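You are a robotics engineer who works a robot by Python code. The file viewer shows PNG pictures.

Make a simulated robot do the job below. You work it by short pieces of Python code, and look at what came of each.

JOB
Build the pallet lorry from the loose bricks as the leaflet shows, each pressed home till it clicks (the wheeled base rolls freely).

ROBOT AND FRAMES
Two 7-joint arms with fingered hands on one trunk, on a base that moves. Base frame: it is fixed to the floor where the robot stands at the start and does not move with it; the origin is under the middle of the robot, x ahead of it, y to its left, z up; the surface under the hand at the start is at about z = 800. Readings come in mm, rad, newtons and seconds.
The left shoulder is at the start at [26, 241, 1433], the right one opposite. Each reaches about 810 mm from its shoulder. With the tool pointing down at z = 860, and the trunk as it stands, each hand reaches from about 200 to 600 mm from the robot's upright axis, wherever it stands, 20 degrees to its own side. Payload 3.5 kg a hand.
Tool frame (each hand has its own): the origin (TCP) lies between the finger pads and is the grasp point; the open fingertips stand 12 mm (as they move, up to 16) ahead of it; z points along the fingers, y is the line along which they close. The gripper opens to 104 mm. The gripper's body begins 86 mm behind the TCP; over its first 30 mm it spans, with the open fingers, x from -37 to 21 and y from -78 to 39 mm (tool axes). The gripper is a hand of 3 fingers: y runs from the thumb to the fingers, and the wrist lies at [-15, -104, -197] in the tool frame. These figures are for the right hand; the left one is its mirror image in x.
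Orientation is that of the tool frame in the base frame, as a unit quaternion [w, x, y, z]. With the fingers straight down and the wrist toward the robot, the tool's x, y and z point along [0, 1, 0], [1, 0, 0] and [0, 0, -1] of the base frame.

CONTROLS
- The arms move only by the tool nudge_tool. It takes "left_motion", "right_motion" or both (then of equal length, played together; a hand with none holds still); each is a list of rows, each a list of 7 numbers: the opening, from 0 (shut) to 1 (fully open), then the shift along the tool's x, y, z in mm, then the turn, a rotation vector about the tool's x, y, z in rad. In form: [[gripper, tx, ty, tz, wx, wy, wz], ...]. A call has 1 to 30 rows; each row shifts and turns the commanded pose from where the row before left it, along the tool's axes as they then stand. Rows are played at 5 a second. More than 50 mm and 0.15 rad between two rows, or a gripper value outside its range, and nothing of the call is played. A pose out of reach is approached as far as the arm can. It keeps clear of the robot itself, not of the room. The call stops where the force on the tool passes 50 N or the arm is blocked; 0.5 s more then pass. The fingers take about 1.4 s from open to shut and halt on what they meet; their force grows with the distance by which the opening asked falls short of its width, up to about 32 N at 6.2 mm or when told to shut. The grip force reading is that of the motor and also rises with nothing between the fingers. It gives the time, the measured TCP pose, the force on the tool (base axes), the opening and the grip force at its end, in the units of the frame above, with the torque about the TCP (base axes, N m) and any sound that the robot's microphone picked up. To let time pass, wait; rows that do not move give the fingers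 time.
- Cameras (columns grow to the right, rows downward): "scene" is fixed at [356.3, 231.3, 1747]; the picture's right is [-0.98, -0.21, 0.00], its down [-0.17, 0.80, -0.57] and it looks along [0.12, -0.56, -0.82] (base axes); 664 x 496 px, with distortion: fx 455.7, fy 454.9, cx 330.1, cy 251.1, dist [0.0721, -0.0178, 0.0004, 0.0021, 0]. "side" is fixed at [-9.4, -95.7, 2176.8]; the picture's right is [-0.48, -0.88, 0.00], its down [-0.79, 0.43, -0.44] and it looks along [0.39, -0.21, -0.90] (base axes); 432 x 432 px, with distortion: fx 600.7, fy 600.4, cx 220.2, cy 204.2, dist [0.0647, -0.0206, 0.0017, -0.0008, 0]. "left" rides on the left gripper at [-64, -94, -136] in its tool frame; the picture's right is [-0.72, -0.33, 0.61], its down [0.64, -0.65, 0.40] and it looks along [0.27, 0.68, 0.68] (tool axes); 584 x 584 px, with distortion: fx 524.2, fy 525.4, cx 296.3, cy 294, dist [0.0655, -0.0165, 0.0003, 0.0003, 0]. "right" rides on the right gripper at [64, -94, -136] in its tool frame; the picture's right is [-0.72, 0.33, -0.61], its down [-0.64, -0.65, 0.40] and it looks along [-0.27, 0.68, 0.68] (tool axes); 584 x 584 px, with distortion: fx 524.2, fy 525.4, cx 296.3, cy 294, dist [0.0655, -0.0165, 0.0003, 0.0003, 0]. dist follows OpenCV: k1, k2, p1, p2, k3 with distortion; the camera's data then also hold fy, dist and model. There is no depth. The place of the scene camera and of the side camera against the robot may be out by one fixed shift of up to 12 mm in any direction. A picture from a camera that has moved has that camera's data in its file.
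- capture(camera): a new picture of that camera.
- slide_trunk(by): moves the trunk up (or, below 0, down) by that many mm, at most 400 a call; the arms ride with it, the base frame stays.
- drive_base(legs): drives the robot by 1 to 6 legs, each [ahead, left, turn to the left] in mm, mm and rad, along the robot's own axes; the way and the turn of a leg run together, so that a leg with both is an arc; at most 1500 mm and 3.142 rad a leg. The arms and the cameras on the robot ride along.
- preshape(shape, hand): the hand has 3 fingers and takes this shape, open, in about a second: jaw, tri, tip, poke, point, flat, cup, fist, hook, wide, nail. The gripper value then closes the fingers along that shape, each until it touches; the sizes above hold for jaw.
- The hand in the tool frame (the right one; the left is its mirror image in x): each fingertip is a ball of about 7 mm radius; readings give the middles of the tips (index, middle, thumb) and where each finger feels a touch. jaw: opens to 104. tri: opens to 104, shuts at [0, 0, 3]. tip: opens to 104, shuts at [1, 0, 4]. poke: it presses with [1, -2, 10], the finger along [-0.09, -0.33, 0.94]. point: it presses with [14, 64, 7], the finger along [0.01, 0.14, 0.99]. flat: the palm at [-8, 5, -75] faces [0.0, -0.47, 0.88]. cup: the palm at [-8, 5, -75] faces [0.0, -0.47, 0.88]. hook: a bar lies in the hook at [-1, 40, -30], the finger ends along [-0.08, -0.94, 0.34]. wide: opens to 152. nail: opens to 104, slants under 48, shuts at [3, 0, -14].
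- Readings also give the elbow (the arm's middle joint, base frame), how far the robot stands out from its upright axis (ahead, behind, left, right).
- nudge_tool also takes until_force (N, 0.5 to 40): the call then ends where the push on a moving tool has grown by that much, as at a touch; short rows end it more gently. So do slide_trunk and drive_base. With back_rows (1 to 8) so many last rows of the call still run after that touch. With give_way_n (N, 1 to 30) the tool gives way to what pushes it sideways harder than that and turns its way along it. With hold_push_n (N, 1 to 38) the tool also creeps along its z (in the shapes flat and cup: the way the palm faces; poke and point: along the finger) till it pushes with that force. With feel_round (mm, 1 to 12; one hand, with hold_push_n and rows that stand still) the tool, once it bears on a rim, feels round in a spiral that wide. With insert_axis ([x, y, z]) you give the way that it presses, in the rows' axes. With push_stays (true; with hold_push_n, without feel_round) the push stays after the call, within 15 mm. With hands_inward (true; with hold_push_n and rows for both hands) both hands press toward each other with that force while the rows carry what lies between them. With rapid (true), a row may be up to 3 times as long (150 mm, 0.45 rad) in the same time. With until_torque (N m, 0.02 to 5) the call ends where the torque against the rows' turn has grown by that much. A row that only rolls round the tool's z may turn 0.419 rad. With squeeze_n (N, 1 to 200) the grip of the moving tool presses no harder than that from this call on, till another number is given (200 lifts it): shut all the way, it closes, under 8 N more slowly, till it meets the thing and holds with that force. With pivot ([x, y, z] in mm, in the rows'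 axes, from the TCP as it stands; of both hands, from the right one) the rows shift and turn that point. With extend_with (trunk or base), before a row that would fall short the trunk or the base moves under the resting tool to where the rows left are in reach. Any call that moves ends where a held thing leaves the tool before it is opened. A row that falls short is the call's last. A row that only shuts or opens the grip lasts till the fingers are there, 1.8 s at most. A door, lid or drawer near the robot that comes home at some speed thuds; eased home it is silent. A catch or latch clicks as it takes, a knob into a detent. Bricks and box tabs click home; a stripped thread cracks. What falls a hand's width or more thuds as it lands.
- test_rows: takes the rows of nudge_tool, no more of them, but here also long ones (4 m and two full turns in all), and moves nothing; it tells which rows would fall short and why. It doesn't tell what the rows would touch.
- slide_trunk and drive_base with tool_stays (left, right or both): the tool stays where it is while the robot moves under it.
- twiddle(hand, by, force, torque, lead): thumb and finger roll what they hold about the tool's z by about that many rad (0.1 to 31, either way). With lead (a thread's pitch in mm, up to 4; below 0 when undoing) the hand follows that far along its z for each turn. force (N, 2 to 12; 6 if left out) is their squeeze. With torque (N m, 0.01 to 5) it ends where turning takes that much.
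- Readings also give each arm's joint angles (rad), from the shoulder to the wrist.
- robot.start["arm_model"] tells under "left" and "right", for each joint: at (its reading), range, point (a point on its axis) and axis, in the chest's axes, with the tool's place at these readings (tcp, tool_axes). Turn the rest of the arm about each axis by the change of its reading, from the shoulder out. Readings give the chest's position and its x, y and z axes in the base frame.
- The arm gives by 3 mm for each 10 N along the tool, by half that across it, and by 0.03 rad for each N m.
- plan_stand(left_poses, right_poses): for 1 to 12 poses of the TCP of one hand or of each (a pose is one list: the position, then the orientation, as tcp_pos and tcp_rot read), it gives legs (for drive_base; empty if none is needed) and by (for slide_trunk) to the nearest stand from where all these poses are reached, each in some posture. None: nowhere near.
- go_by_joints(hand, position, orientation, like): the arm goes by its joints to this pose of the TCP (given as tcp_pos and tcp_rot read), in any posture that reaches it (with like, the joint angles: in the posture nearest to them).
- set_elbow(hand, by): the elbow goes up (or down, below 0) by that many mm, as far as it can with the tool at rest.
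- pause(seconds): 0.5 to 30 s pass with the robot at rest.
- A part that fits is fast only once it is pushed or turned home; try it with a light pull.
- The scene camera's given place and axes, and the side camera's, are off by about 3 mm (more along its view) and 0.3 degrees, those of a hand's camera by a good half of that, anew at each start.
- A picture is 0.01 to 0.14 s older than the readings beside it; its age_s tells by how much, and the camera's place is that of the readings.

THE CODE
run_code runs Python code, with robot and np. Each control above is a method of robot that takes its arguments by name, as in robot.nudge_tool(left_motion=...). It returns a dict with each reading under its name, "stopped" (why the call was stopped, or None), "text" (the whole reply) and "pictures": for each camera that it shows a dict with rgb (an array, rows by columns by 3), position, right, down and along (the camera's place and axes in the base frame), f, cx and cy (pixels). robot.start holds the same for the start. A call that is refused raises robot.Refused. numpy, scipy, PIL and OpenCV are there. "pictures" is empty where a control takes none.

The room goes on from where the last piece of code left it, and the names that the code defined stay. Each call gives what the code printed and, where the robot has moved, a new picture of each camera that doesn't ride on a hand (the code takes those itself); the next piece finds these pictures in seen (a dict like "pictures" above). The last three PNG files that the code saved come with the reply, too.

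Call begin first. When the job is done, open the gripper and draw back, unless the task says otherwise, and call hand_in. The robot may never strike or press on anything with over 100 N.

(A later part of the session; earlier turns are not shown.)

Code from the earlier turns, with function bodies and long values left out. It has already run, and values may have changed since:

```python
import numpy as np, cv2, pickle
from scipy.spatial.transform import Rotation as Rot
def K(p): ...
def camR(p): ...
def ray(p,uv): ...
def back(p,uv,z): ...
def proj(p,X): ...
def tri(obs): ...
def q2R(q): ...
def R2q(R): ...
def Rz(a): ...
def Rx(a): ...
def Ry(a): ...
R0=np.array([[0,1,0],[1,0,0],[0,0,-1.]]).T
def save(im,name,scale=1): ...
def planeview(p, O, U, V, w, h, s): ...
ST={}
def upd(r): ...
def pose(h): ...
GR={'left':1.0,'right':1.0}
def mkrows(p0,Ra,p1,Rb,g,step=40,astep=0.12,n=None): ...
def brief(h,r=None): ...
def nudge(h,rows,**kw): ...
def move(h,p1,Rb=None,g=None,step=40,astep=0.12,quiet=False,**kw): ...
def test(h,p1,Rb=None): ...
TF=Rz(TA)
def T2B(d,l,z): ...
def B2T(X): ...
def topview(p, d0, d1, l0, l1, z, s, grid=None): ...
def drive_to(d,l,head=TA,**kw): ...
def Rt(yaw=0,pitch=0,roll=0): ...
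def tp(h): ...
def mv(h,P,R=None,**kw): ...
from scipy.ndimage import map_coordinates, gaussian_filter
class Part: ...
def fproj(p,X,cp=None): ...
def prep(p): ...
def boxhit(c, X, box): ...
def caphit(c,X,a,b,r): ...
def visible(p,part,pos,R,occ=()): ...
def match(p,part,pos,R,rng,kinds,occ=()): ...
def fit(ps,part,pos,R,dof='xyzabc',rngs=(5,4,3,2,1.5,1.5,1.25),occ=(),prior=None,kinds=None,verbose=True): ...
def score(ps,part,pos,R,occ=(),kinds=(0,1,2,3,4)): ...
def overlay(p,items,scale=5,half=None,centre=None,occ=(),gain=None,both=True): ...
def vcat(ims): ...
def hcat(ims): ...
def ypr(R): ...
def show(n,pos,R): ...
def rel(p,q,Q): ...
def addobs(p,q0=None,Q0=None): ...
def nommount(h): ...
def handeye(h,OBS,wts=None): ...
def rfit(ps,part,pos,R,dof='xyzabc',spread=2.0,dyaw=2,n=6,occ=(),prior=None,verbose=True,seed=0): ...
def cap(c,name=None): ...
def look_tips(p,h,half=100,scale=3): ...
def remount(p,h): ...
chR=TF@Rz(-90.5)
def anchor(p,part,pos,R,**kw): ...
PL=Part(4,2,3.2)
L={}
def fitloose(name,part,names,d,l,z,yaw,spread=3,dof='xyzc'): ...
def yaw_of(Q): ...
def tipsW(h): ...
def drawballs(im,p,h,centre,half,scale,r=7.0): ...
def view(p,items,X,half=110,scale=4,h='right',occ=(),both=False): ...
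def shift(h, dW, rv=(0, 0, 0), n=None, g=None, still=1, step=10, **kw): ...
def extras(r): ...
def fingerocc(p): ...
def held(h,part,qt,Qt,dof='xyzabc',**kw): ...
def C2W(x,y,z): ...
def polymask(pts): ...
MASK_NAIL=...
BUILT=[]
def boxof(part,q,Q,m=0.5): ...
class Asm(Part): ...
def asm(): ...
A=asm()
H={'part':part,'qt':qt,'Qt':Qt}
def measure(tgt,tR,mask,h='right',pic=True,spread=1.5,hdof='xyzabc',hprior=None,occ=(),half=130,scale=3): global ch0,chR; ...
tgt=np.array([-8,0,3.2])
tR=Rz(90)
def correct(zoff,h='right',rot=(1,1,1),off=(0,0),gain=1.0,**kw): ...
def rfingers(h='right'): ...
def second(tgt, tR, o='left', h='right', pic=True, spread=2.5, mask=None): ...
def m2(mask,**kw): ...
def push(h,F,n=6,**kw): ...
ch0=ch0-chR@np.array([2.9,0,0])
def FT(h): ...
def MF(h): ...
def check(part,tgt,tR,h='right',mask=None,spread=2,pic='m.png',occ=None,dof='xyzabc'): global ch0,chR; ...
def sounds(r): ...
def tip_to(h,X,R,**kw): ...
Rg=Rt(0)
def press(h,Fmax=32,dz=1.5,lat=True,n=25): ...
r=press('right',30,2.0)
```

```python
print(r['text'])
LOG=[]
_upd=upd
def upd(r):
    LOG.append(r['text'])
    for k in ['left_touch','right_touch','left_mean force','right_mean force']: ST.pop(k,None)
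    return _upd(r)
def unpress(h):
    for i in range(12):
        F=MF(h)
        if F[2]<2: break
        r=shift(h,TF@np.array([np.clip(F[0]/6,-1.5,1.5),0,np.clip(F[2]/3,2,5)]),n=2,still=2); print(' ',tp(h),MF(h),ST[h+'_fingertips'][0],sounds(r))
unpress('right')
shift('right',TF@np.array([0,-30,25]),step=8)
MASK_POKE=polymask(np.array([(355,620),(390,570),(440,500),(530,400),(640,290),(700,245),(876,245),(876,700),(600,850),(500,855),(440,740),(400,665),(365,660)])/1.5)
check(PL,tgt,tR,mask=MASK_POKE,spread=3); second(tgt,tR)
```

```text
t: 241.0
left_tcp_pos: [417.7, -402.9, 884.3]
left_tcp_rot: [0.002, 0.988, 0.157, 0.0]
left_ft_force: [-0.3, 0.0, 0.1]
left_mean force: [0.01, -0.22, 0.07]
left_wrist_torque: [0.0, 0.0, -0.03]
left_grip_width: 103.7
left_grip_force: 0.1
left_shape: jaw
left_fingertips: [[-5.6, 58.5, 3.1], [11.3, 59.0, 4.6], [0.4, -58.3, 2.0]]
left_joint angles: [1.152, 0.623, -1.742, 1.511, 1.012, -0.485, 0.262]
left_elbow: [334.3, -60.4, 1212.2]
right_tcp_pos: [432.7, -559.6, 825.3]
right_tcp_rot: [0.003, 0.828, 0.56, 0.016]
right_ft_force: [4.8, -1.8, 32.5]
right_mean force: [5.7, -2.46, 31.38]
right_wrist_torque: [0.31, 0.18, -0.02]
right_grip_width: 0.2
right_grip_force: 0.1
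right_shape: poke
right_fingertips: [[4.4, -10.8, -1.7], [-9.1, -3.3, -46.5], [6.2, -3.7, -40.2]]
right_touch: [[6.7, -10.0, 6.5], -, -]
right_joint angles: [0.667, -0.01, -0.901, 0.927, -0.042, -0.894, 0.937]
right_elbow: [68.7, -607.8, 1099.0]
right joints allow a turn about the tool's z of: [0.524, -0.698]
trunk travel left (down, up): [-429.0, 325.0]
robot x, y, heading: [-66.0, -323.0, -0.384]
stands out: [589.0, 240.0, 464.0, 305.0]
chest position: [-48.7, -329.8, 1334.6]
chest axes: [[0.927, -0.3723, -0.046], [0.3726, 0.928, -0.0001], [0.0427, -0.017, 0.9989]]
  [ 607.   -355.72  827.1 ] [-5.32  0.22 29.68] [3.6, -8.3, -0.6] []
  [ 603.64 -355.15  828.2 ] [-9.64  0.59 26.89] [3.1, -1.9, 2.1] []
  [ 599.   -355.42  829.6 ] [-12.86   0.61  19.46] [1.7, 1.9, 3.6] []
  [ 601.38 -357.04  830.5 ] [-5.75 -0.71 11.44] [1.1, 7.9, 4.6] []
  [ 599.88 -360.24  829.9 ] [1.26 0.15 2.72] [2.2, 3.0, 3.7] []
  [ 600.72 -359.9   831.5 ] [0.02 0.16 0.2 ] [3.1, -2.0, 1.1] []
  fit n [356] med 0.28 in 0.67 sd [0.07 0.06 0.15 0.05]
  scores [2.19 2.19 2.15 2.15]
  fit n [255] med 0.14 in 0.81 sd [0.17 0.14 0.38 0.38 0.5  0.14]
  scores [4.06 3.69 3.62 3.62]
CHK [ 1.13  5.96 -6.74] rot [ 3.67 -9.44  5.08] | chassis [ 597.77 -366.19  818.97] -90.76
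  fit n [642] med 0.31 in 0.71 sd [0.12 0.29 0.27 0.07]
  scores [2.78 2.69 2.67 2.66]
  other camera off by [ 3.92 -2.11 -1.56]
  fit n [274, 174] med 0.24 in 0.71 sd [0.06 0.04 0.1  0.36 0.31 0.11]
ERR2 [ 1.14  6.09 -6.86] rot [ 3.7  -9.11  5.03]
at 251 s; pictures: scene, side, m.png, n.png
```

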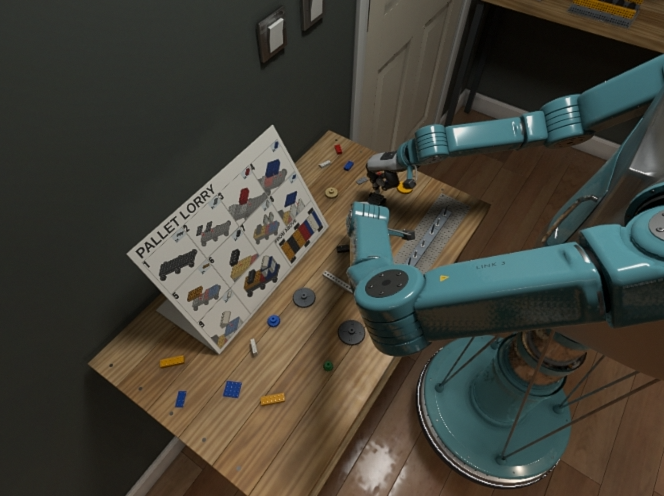

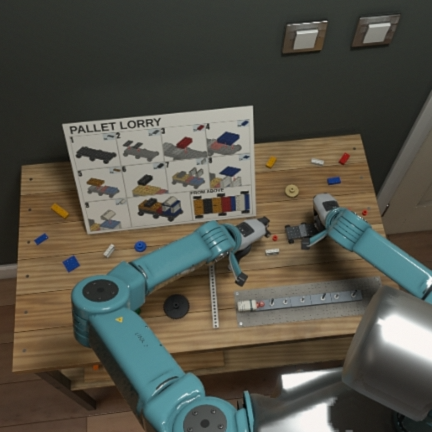

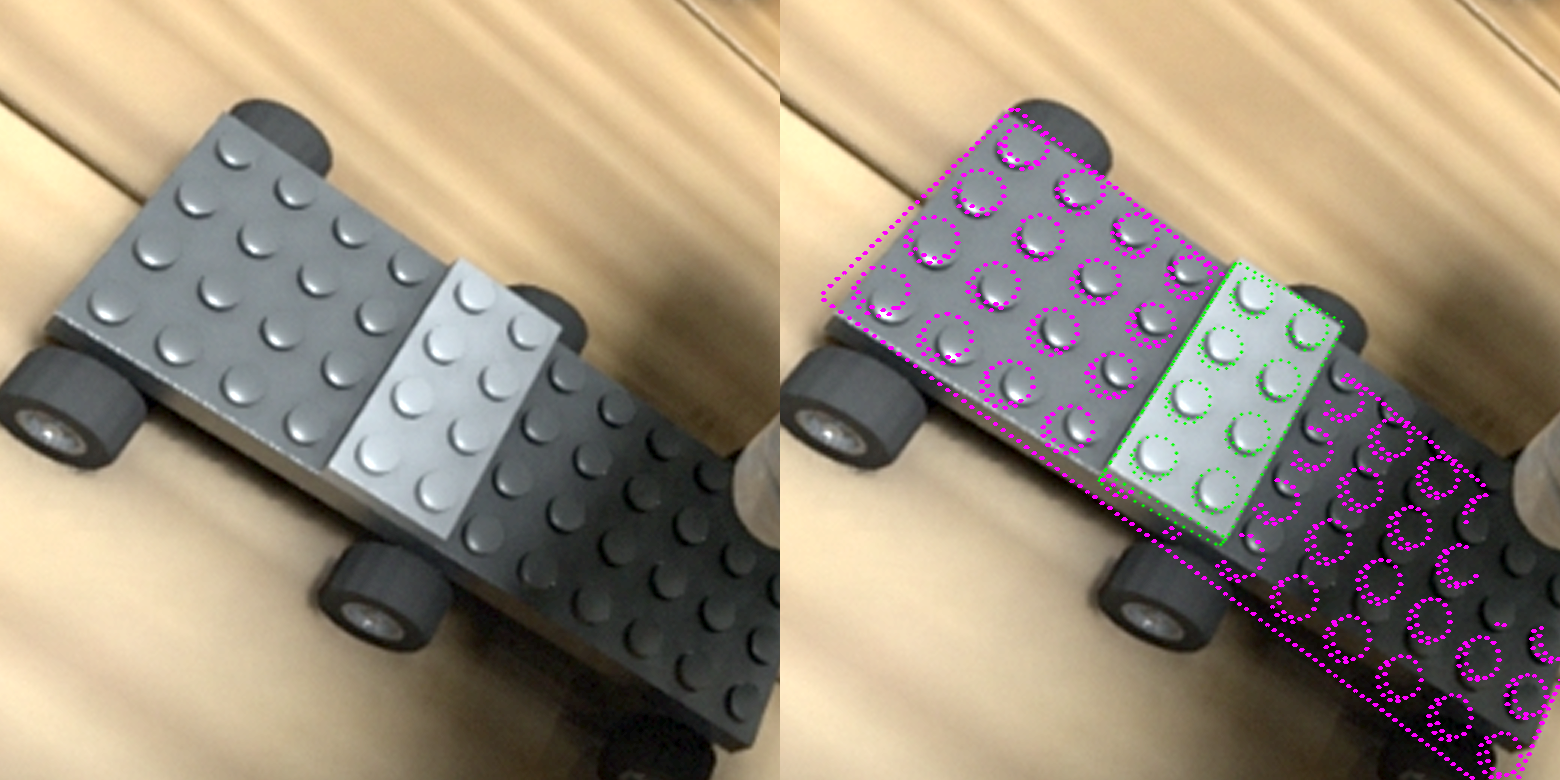

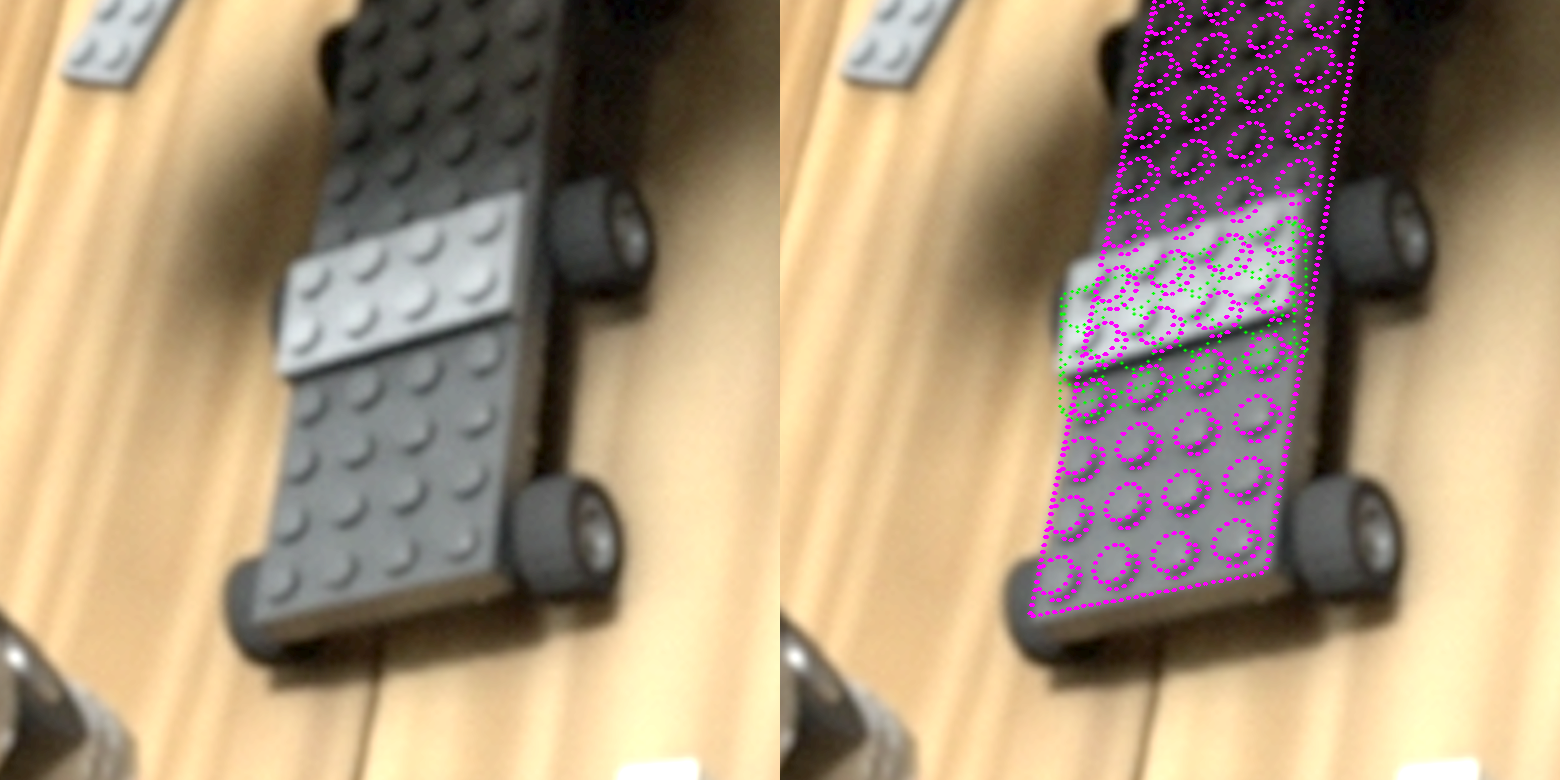

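```python
def wide(p,part,pos,R,spread=6,dyaw=8,occ=(),N=3000,top=8,dz=1.0,dof='xyzc'):
    prep(p); rg=np.random.default_rng(1)
    ok=visible(p,part,pos,R,occ); P=part.P[ok];T=part.T[ok]; Kd=part.K[ok]
    w=np.where(Kd<3,2.0,1.0)
    if '_gx' not in p:
        g=[gaussian_filter(np.sqrt(G+4),1.0) for G in p['_g']]
        p['_gx']=np.stack([np.gradient(G,axis=1) for G in g],-1);p['_gy']=np.stack([np.gradient(G,axis=0) for G in g],-1)
    X=P@R.T+pos; t=fproj(p,X+0.1*T@R.T)-fproj(p,X);t/=np.linalg.norm(t,axis=1)[:,None];n=np.c_[-t[:,1],t[:,0]]
    out=[]
    for i in range(N):
        d=rg.uniform(-1,1,4); q=pos+np.array([spread*d[0],spread*d[1],dz*d[2]]);Q=Rz(dyaw*d[3])@R
        uv=np.clip(np.round(fproj(p,P@Q.T+q)).astype(int),0,583)
        g=np.linalg.norm(p['_gx'][uv[:,1],uv[:,0]]*n[:,:1]+p['_gy'][uv[:,1],uv[:,0]]*n[:,1:],axis=1)
        out.append(((np.sqrt(g)*w).mean(),i,q,Q))
    out.sort(key=lambda c:-c[0]); best=[]
    for s,i,q,Q in out[:top]:
        q,Q=fit(p,part,q,Q,dof='xyc',rngs=(4,3,2),occ=occ,verbose=False)
        q,Q=fit(p,part,q,Q,dof=dof,rngs=(2,1.5,1.25),occ=occ,verbose=False)
        best.append((score([p],part,q,Q,occ),i,q,Q))
    best.sort(key=lambda c:-c[0]); print('  wide',np.array([b[0] for b in best]))
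    return best[0][2:]
def findch(h='right',mask=None,occ=(),**kw):
    global ch0,chR
    p=cap(h)
    if mask is not None: p['mask']=mask
    c,Cq=wide(p,A,ch0,chR,occ=occ,**kw); ch0=np.array([c[0],c[1],ch0[2]]); chR=Cq; show('chassis',c,Cq); return p,c,Cq
findch(mask=MASK_POKE,occ=[boxof(PL,C2W(*tgt),chR@tR,2)])
check(PL,tgt,tR,mask=MASK_POKE,spread=1); second(tgt,tR)
```

```text
wide [3.44 3.44 3.44 3.44 3.44 3.44 3.44 3.44]
chassis T [ 602.44 -366.67  816.29] ypr [-85.84   0.     0.  ]
  fit n [732] med 0.18 in 0.91 sd [0.04 0.03 0.09 0.02]
  scores [3.48 3.48 3.48 3.48]
  fit n [296] med 0.19 in 0.86 sd [0.19 0.16 0.43 0.38 0.27 0.11]
  scores [4.65 4.65 4.65 4.65]
CHK [-0.17 -0.35  0.66] rot [-0.29  0.7  -0.1 ] | chassis [ 602.43 -366.66  816.31] -85.84
  fit n [794] med 0.2 in 0.88 sd [0.09 0.22 0.2  0.05]
  scores [3.22 3.22 3.22 3.22]
  other camera off by [0.78 0.78 2.15]
  fit n [298, 264] med 0.2 in 0.82 sd [0.03 0.04 0.06 0.25 0.17 0.1 ]
ERR2 [-0.03 -0.01  0.02] rot [ 0.02 -0.22 -0.14]
at 251 s; pictures: m.png, n.png
```

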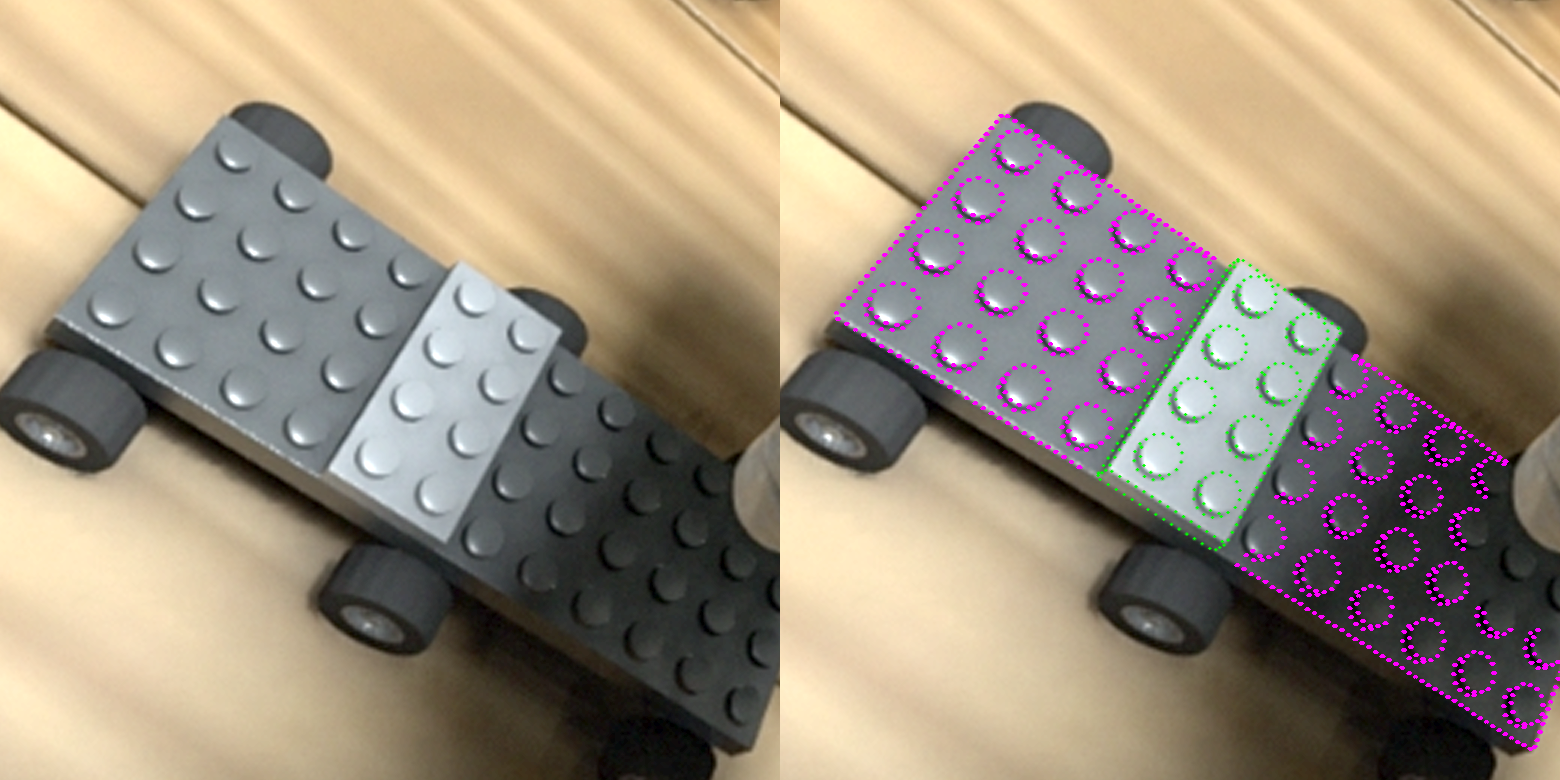

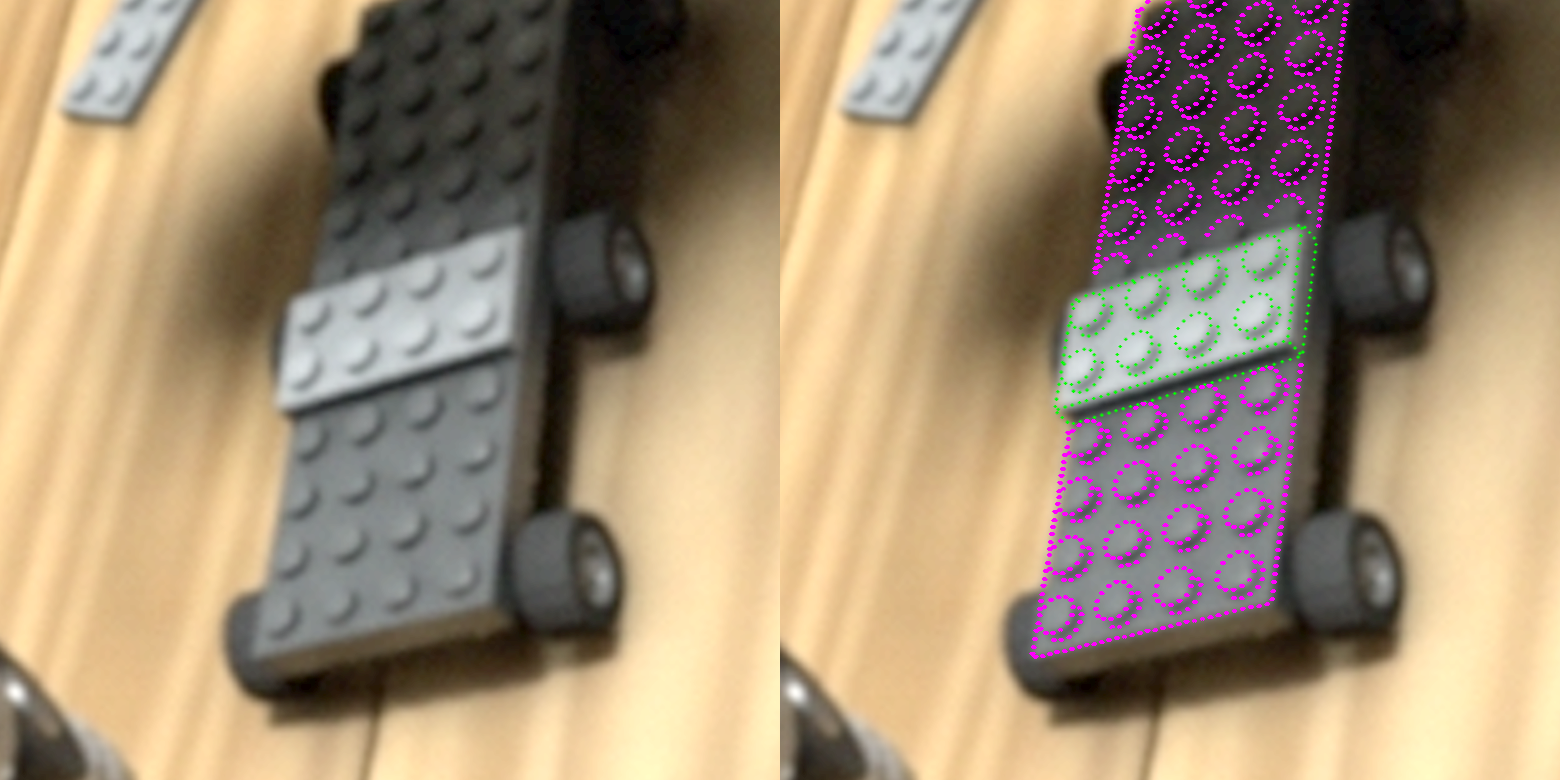

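```python
BUILT.append(('grey1',PL,tgt.copy(),tR.copy())); A=asm()
KNOWN=['_tcp_pos','_tcp_rot','_ft_force','_wrist_torque','_grip_width','_grip_force','_shape','_fingertips','angles','_elbow','(down, up)','heading','stands out','chest position','chest axes','mean force','_touch',"tool's z of"]
def sounds(r):
    return [l for l in r['text'].split('\n') if not any(l.split(':')[0].endswith(s) for s in KNOWN) and l.split(':')[0]!='t' and not l.startswith('stopped in row')]
def shape(h,s,g=None):
    if ST[h+'_shape']!=s: upd(robot.preshape(shape=s,hand=h)); GR[h]=1.0
    if g is not None: nudge(h,[[g,0,0,0,0,0,0]]*2,squeeze_n=200)
def hover(h,name,yaw,zt,pitch=0,roll=0,z0=870):
    part,q,Q=L[name]; P=B2T(q); R=Rt(yaw,pitch,roll)
    t=test(h,T2B(P[0],P[1],zt),R)
    if 'every row' not in t: print(t); return False
    mv(h,(P[0],P[1],z0),R,quiet=True); mv(h,(P[0],P[1],zt),R,step=15); return True
def see(h,name,spread=3,dyaw=4,pic=None,dof='xyzc',usewide=False):
    part,q,Q=L[name]; p=cap(h); occ=fingerocc(p)
    if usewide: q,Q=wide(p,part,q,Q,spread=spread,dyaw=dyaw,occ=occ,dz=0.5)
    else: q,Q=rfit(p,part,q,Q,dof=dof,occ=occ,spread=spread,dyaw=dyaw,verbose=False,prior=[9,9,1.0,9,9,9])
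    L[name]=(part,q,Q); t,R=pose(h); W=p['tips']
    print(name,B2T(q),'yaw',round(yaw_of(Q),1),'tool yaw',round(yaw_of(R@R0.T),1),'in tool',R.T@(q-t),'tips',W[0],W[2],'score',round(score([p],part,q,Q,occ),2))
    if pic: save(view(p,[(part,q,Q)],(q+t)/2,130,3,h=h,both=True,occ=occ),pic)
    return p
def centre(h,name,xy,z,dyaw=0):
    # bring the part's top centre to (x,y,z) of the tool, tool y along the part's long axis (+dyaw)
    part,q,Q=L[name]; t,R=pose(h)
    a=(yaw_of(Q)+dyaw-yaw_of(R@R0.T)+90)%180-90; D=Rz(a)
    return shift(h,q-D@R@np.array([xy[0],xy[1],z])-t,[0,0,np.radians(a)],step=6)
shift('right',[0,0,25],step=12)
shape('right','nail',0.39)
hover('right','grey2',67.8,820); see('right','grey2')
centre('right','grey2',(2.8,-0.5),0); p=see('right','grey2',pic='a.png'); save(p['rgb'],'b.png',1.5)
```

```text
right hand would fall short: row 8, 9, 10 (row 8: the arm is stretched; short by 9.0 mm and 0.087 rad; the last pose is in reach with the trunk moved by -150.0 mm; with extend_with the robot looks for a place from which the rows are in reach)
right fingertips at the last pose, as now bent (base frame): [[479.0, -643.0, 833.0], [465.0, -671.0, 866.0], [441.0, -682.0, 834.0]]
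grey2 [ 678.66 -440.06  802.22] yaw 68.1 tool yaw 0.0 in tool [-49.61  78.29  79.86] tips [  0.8  27.1 -14.2] [  0.8 -28.5 -15.2] score 4.92
grey2 [ 676.73 -439.17  804.29] yaw 67.9 tool yaw 46.0 in tool [-26.03   4.86  23.22] tips [  1.2  28.4 -14.4] [  1.1 -28.1 -14.4] score 2.39
at 258 s; pictures: scene, side, a.png, b.png
```

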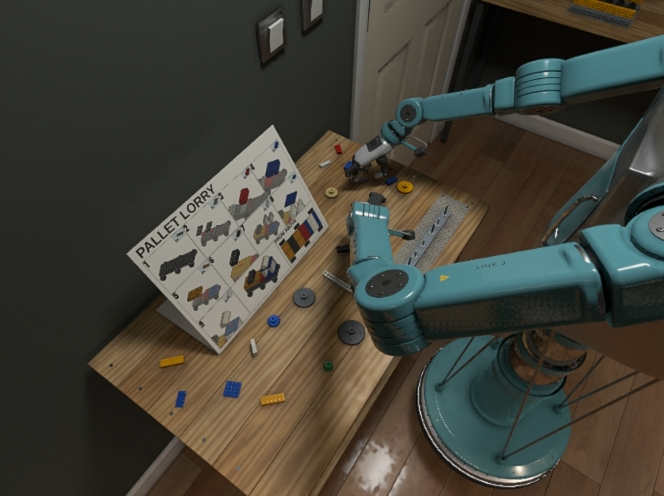

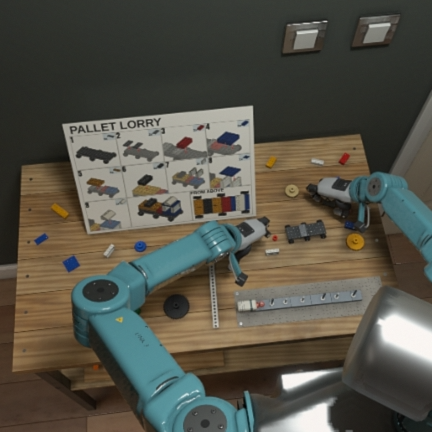

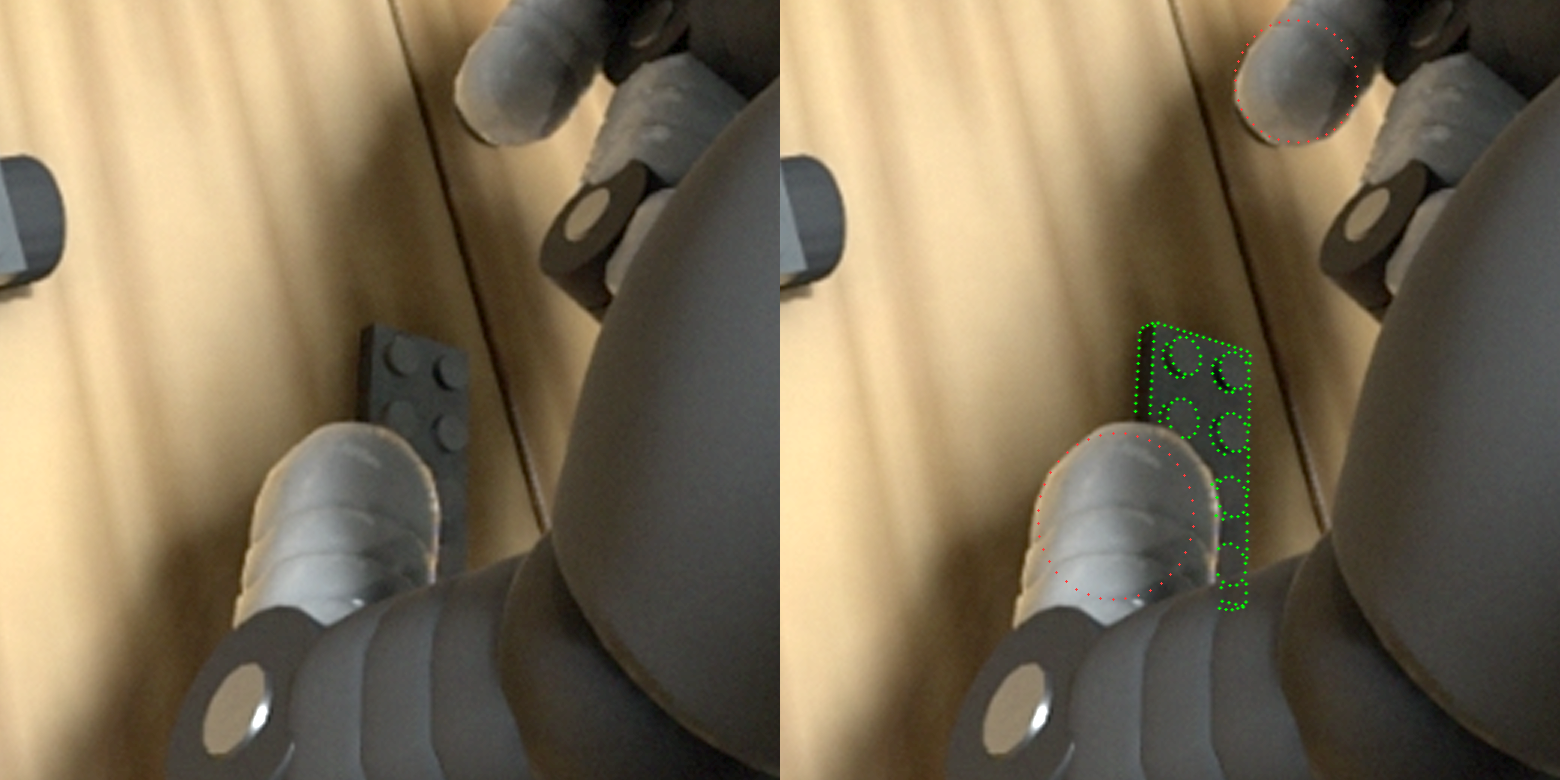

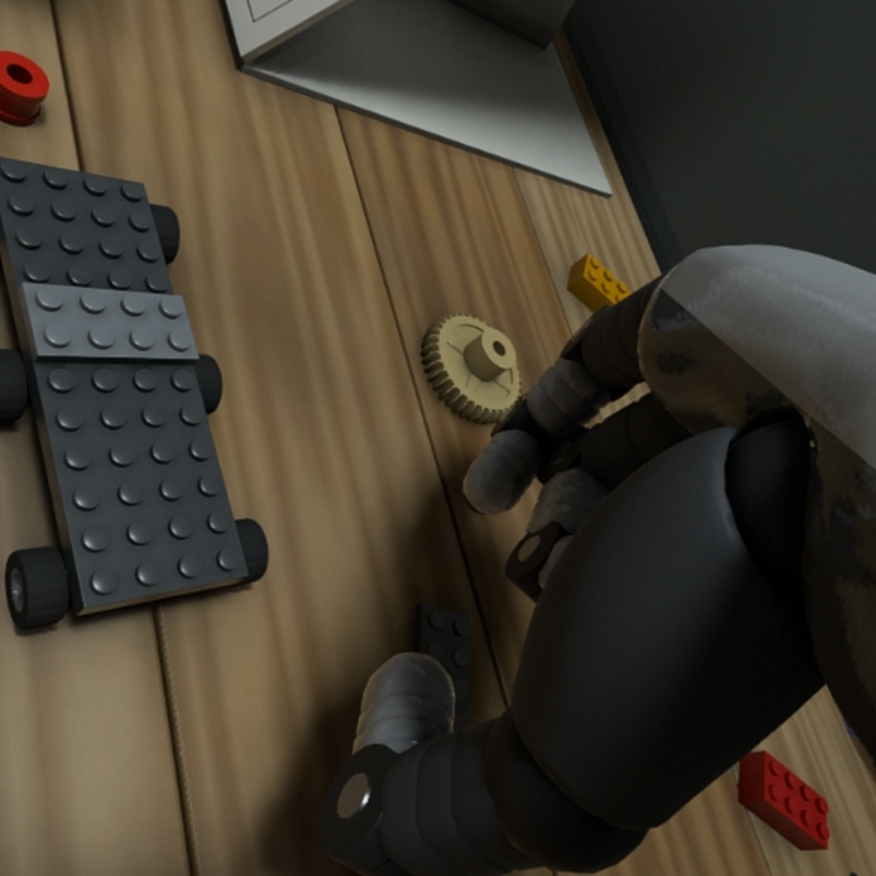

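```python
print(LOG[-1][-600:])
def hover(h,name,yaw,zt,pitch=0,roll=0,z0=870):
    part,q,Q=L[name]; P=B2T(q); R=Rt(yaw,pitch,roll)
    t=test(h,T2B(P[0],P[1],zt-20),R)
    if 'every row' not in t: raise Exception(t)
    mv(h,(P[0],P[1],z0),R,quiet=True); mv(h,(P[0],P[1],zt),R,step=15)
mv('right',(630,-440,880),Rt(40))
mv('left',(520,-190,920),Rt(-45))
r=upd(robot.slide_trunk(by=-150,tool_stays='both')); print(r['text'])
print(B2T(ST['chest position']),B2T(ST['left_elbow']),B2T(ST['right_elbow']))
print(test('right',T2B(678,-440,795),Rt(68)))
```

```text
9.2, -3.5, -47.4], [1.1, -28.1, -14.4]]
right_joint angles: [0.951, 0.031, -0.853, 0.33, 1.292, -0.641, -0.929]
right_elbow: [119.6, -643.3, 1161.4]
right hand out of reach, approached as far as the arm can: row 15 (row 15: the arm is stretched; short by 5.0 mm and 0.035 rad)
right joints allow a turn about the tool's z of: [0.0, 0.0]
trunk travel left (down, up): [-429.0, 325.0]
robot x, y, heading: [-66.0, -323.0, -0.384]
stands out: [641.0, 240.0, 463.0, 307.0]
chest position: [-47.8, -330.6, 1333.8]
chest axes: [[0.9269, -0.3722, -0.0478], [0.3727, 0.928, 0.0002], [0.0443, -0.018, 0.9989]]
right t 258.7 pos [ 417.3 -646.2  880. ] F [0.3, -0.1, 0.0] T [-0.03, -0.01, -0.03] w 41.2 gf 0.1 stop None
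   err [ 0.25 -0.78  0.  ] [-0.16 -0.03  0.18]
left t 259.5 pos [ 408.9 -373.6  919.2] F [-0.5, 0.7, -0.6] T [0.02, 0.02, -0.01] w 103.7 gf 0.0 stop None
   err [-0.76 -1.21 -0.8 ] [ 0.02 -0.11 -0.2 ]
t: 262.4
left_tcp_pos: [410.2, -372.7, 920.9]
left_tcp_rot: [0.0, 0.981, 0.196, 0.001]
left_ft_force: [-0.4, 0.2, -0.4]
left_wrist_torque: [-0.02, -0.02, -0.03]
left_grip_width: 103.7
left_grip_force: 0.0
left_shape: jaw
left_fingertips: [[-5.6, 58.5, 3.1], [11.3, 59.0, 4.6], [0.4, -58.3, 2.0]]
left_joint angles: [1.48, 0.935, -1.527, 2.142, 1.068, -0.941, 0.52]
left_elbow: [361.1, 11.0, 1135.2]
right_tcp_pos: [418.4, -644.8, 880.8]
right_tcp_rot: [0.001, 0.588, 0.809, 0.0]
right_ft_force: [0.1, -0.1, 0.1]
right_wrist_torque: [0.04, 0.04, 0.01]
right_grip_width: 41.2
right_grip_force: 0.1
right_shape: nail
right_fingertips: [[1.2, 28.4, -14.4], [-9.2, -3.5, -47.4], [1.1, -28.1, -14.4]]
right_joint angles: [1.047, 0.569, -0.949, 1.639, 0.932, -1.152, 0.143]
right_elbow: [65.5, -789.7, 1030.9]
trunk travel left (down, up): [-279.0, 475.0]
robot x, y, heading: [-66.0, -323.0, -0.384]
stands out: [621.0, 240.0, 528.0, 460.0]
chest position: [-15.7, -344.3, 1185.9]
chest axes: [[0.9182, -0.3687, -0.1445], [0.3726, 0.928, 0.0], [0.1341, -0.0538, 0.9895]]
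[ 115.55 -324.71 1185.9 ] [ 330.18  146.62 1135.2 ] [ 359.03 -706.41 1030.9 ]
every row is in reach
right fingertips at the last pose, as now bent (base frame): [[480.0, -643.0, 808.0], [465.0, -672.0, 841.0], [441.0, -683.0, 808.0]]
at 262 s; pictures: scene, side
```

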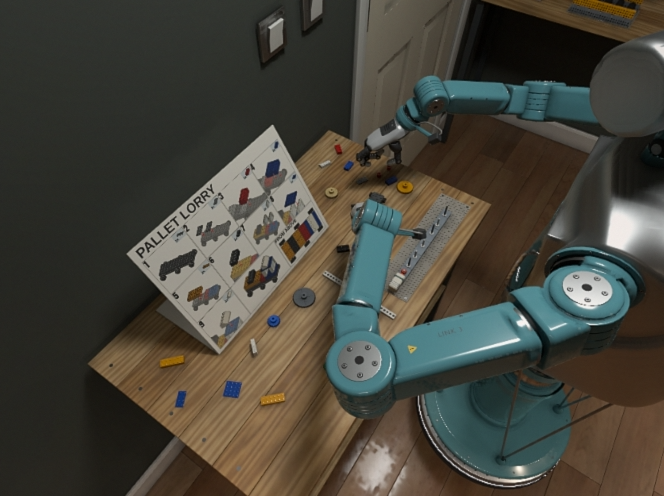

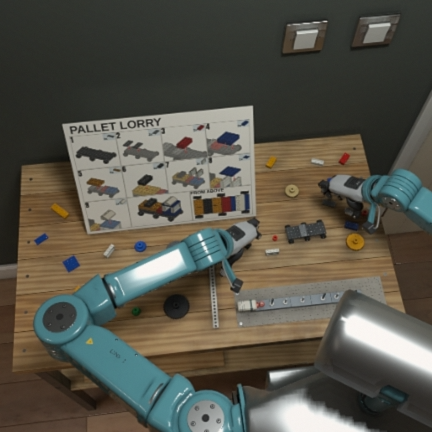

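```python
L['grey2']=(PL,T2B(678,-440,802.8),TF@Rz(68))
hover('right','grey2',68,820); see('right','grey2')
centre('right','grey2',(2.8,-0.5),-1); p=see('right','grey2',pic='a.png'); save(p['rgb'],'b.png',1.5)
```

```text
right t 265.0 pos [ 460.4 -663.4  820.9] F [0.6, -0.6, 0.2] T [0.0, 0.0, -0.04] w 41.2 gf 0.0 stop None
   err [-1.09  0.16  0.9 ] [0.04 0.11 0.04]
grey2 [ 677.39 -439.    803.79] yaw 68.1 tool yaw 68.0 in tool [ 0.01  1.35 17.11] tips [  1.2  28.4 -14.4] [  1.1 -28.1 -14.4] score 5.12
grey2 [ 677.43 -437.41  802.75] yaw 68.1 tool yaw 68.0 in tool [ 2.51 -1.24 -0.95] tips [  1.2  28.4 -14.4] [  1.1 -28.1 -14.4] score 4.98
at 266 s; pictures: scene, side, a.png, b.png
```

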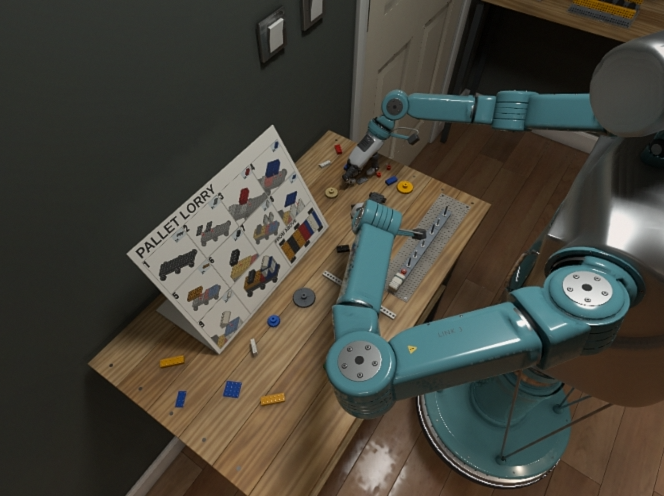

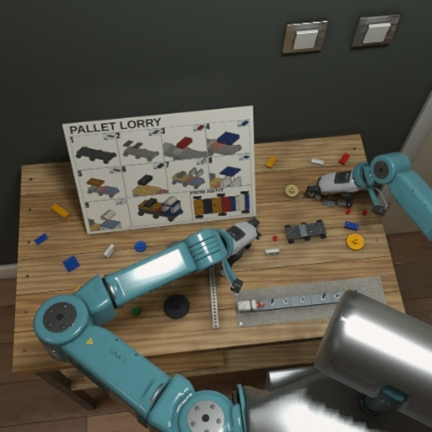

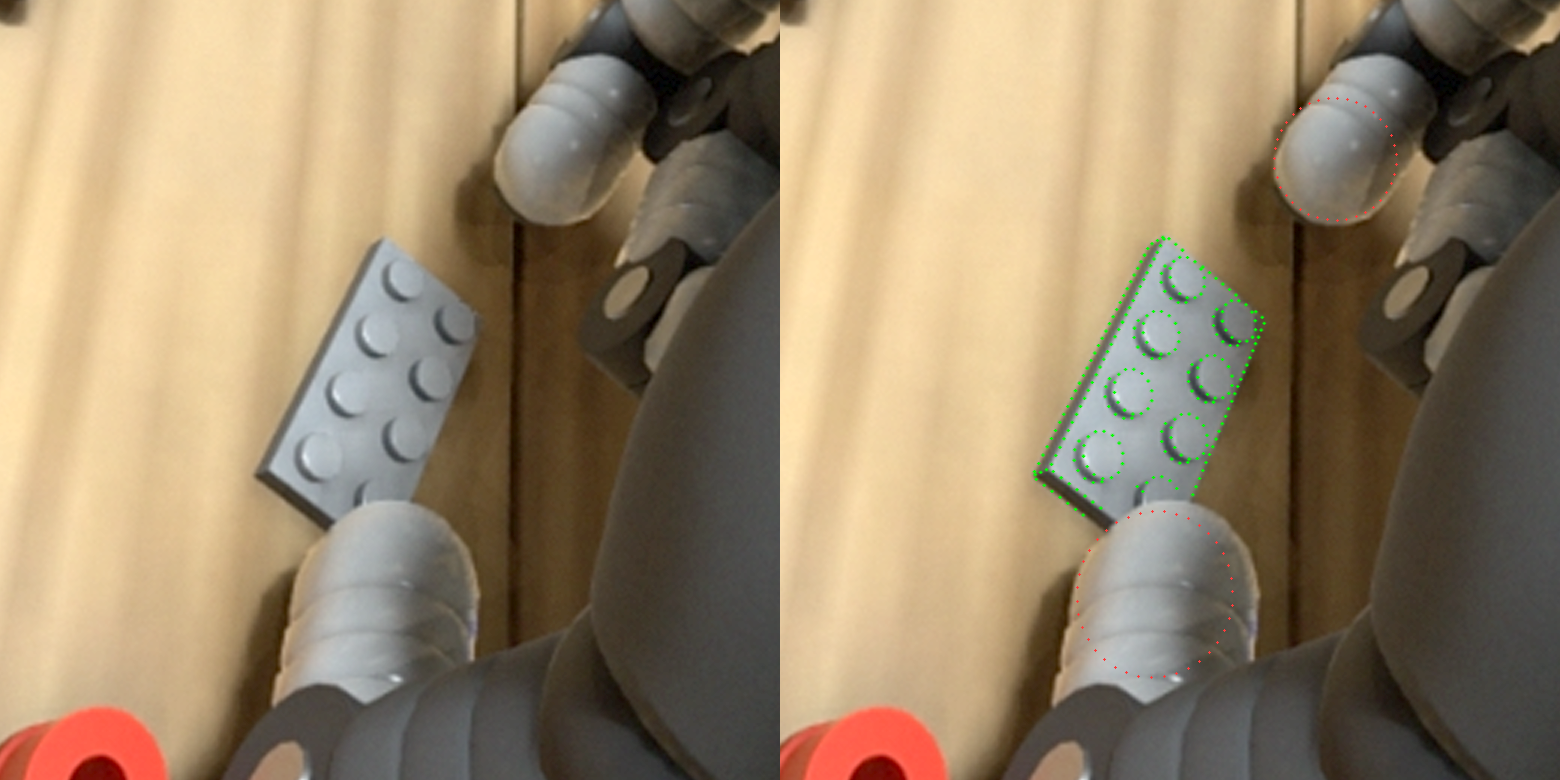

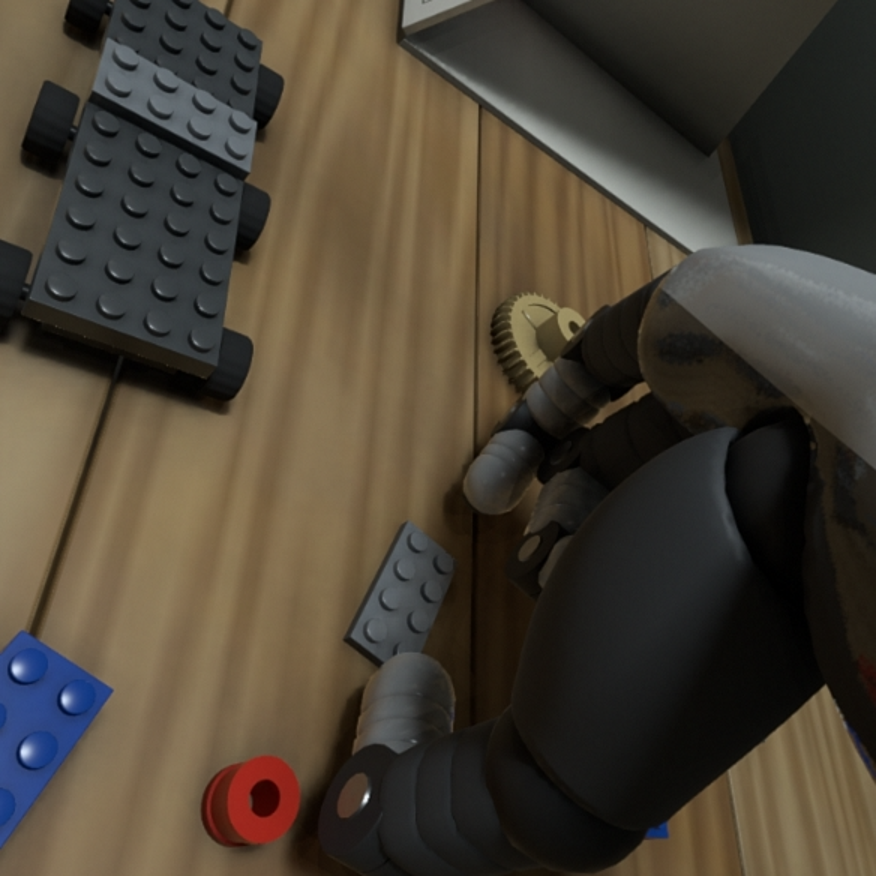

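```python
def nailgrab(h,name,sq=5):
    r=shift(h,[0,0,-14],n=14,still=0,until_force=3); brief(h); print(ST.get(h+'_touch'),sounds(r))
    r=nudge(h,[[0,0,0,0,0,0,0]]*3,squeeze_n=sq,hold_push_n=3); brief(h); print(ST.get(h+'_touch'),sounds(r))
    part,q,Q=L[name]; t,R=pose(h); qt,Qt=R.T@(q-t),R.T@Q
    p,q,Q,qt,Qt=held(h,part,qt,Qt,verbose=False); i1=view(p,[(part,q,Q)],p['tcp'],100,4,h=h)
    r=nudge(h,[[0,0,0,-8,0,0,0],[0,0,0,-8,0,0,0],[0,0,0,0,0,0,0]]); brief(h); print(ST.get(h+'_touch'),sounds(r))
    p,q,Q,qt,Qt=held(h,part,qt,Qt,verbose=False)
    save(hcat([i1,view(p,[(part,q,Q)],p['tcp'],100,4,h=h)]),'a.png')
    H.update(part=part,qt=qt,Qt=Qt)
nailgrab('right','grey2')
```

```text
right t 269.0 pos [ 464.3 -664.2  793.9] F [0.0, -0.4, 0.7] T [0.04, -0.01, -0.01] w 41.9 gf 0.1 stop stopped in row 12 (right hand): the force on the tool changed by as much as was asked; the commanded pose now lies on the row's line, as far along as the tool got
[[4.7, 24.1, -5.8], None, None] []
right t 271.1 pos [ 464.5 -664.5  794.4] F [-1.3, -1.8, 4.1] T [0.01, -0.03, 0.02] w 25.4 gf 4.2 stop None
[[-0.2, 14.6, -7.7], None, [-0.9, -16.9, -6.5]] []
held in tool [ 2.98  0.12 -8.5 ] world ypr [68.31 -0.72 -1.04] tool ypr [68.   -0.15 -0.06]
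right t 271.9 pos [ 463.7 -663.4  810.4] F [-0.2, 0.2, -0.5] T [-0.01, 0.01, 0.0] w 24.7 gf 4.8 stop None
[[-0.8, 15.2, -7.2], None, [-0.8, -16.0, -7.3]] []
held in tool [ 3.42  0.31 -8.36] world ypr [67.54  1.52 -5.18] tool ypr [68.  0.  0.]
at 272 s; pictures: scene, side, a.png
```

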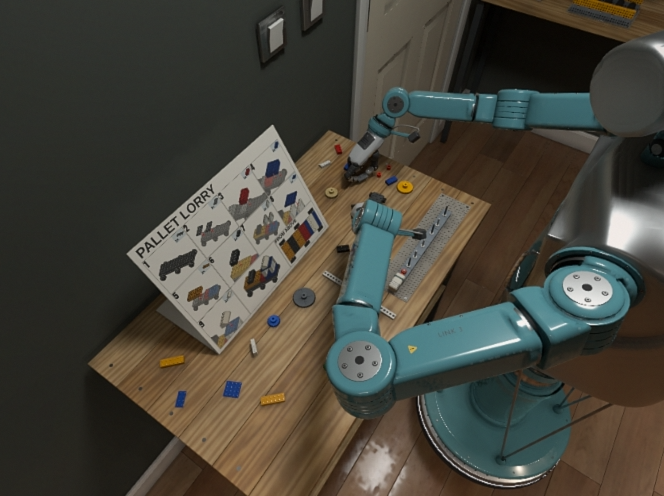

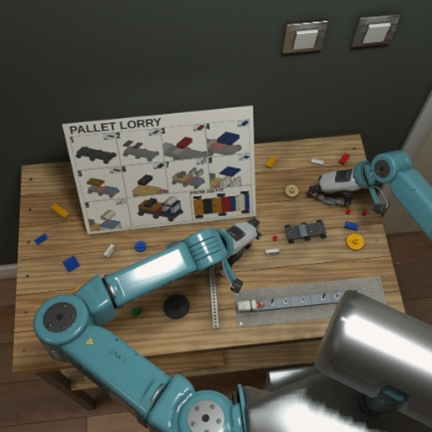

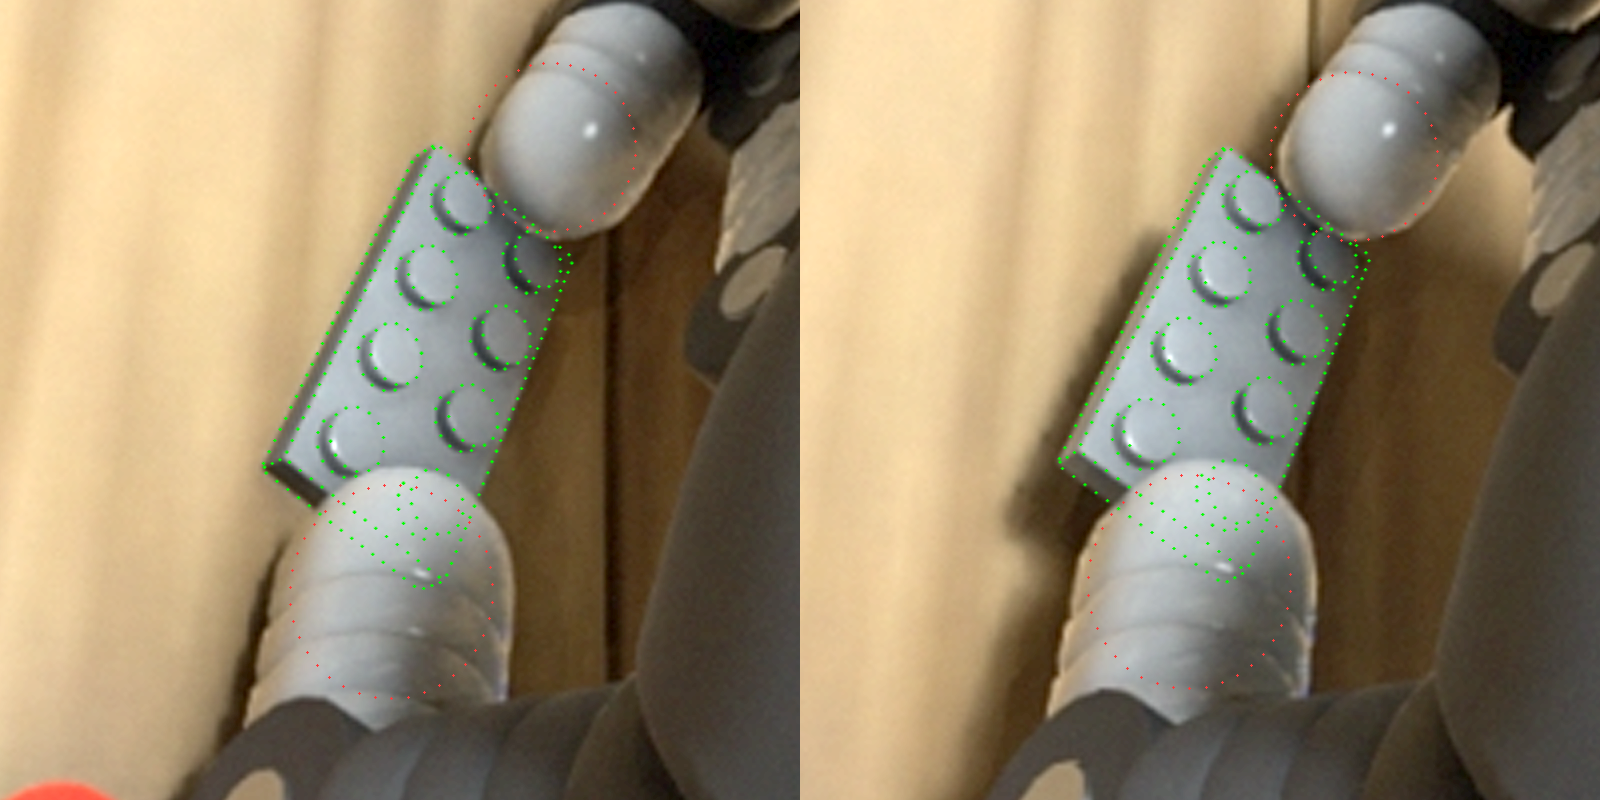

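```python
mv('left',(535,-180,880),Rt(-50))
def carry(tgt,tR,zoff,h='right',zs=None,flip=None):
    # hand pose that puts the held part at tgt + zoff, level
    Rg=chR@tR@H['Qt'].T
    P=C2W(*(np.array(tgt)+[0,0,zoff]))-Rg@H['qt']
    print('hand ypr',ypr(Rg@R0.T))
    t=test(h,P-[0,0,zoff],Rg)
    if 'every row' not in t: raise Exception(t)
    t,R=pose(h); zs=max(t[2],P[2]) if zs is None else zs
    if zs>t[2]+2: shift(h,[0,0,zs-t[2]],step=12,still=0)
    move(h,[P[0],P[1],zs],Rg,step=25,astep=0.1,quiet=True)
    if zs>P[2]+1: move(h,P,Rg,step=10,quiet=True)
    brief(h)
tgt=np.array([-40,0,3.2]); tR=Rz(90)
carry(tgt,tR,14,zs=845)
m2(MASK_NAIL,spread=2.5)
```

```text
left t 272.8 pos [ 426.3 -369.2  880.7] F [0.3, -0.5, -0.5] T [0.03, -0.01, 0.02] w 103.7 gf 0.0 stop None
   err [-1.03 -0.4   0.7 ] [-0.13  0.1   0.03]
hand ypr [ 4.48 -1.55  5.17]
right t 277.3 pos [ 431.6 -532.6  825.1] F [1.1, 0.9, -0.8] T [-0.02, 0.04, 0.0] w 25.1 gf 4.9 stop None
ERR [ 1.2  -0.95 13.4 ] rot [ 1.17 -2.2   0.83] | in tool [ 3.61 -0.7  -8.45] | chassis [ 603.61 -365.93  817.24] -85.65
ERR2 [ 1.38 -0.5  12.82] rot [ 1.45 -2.37  0.89]
at 277 s; pictures: scene, side, m.png, n.png
```

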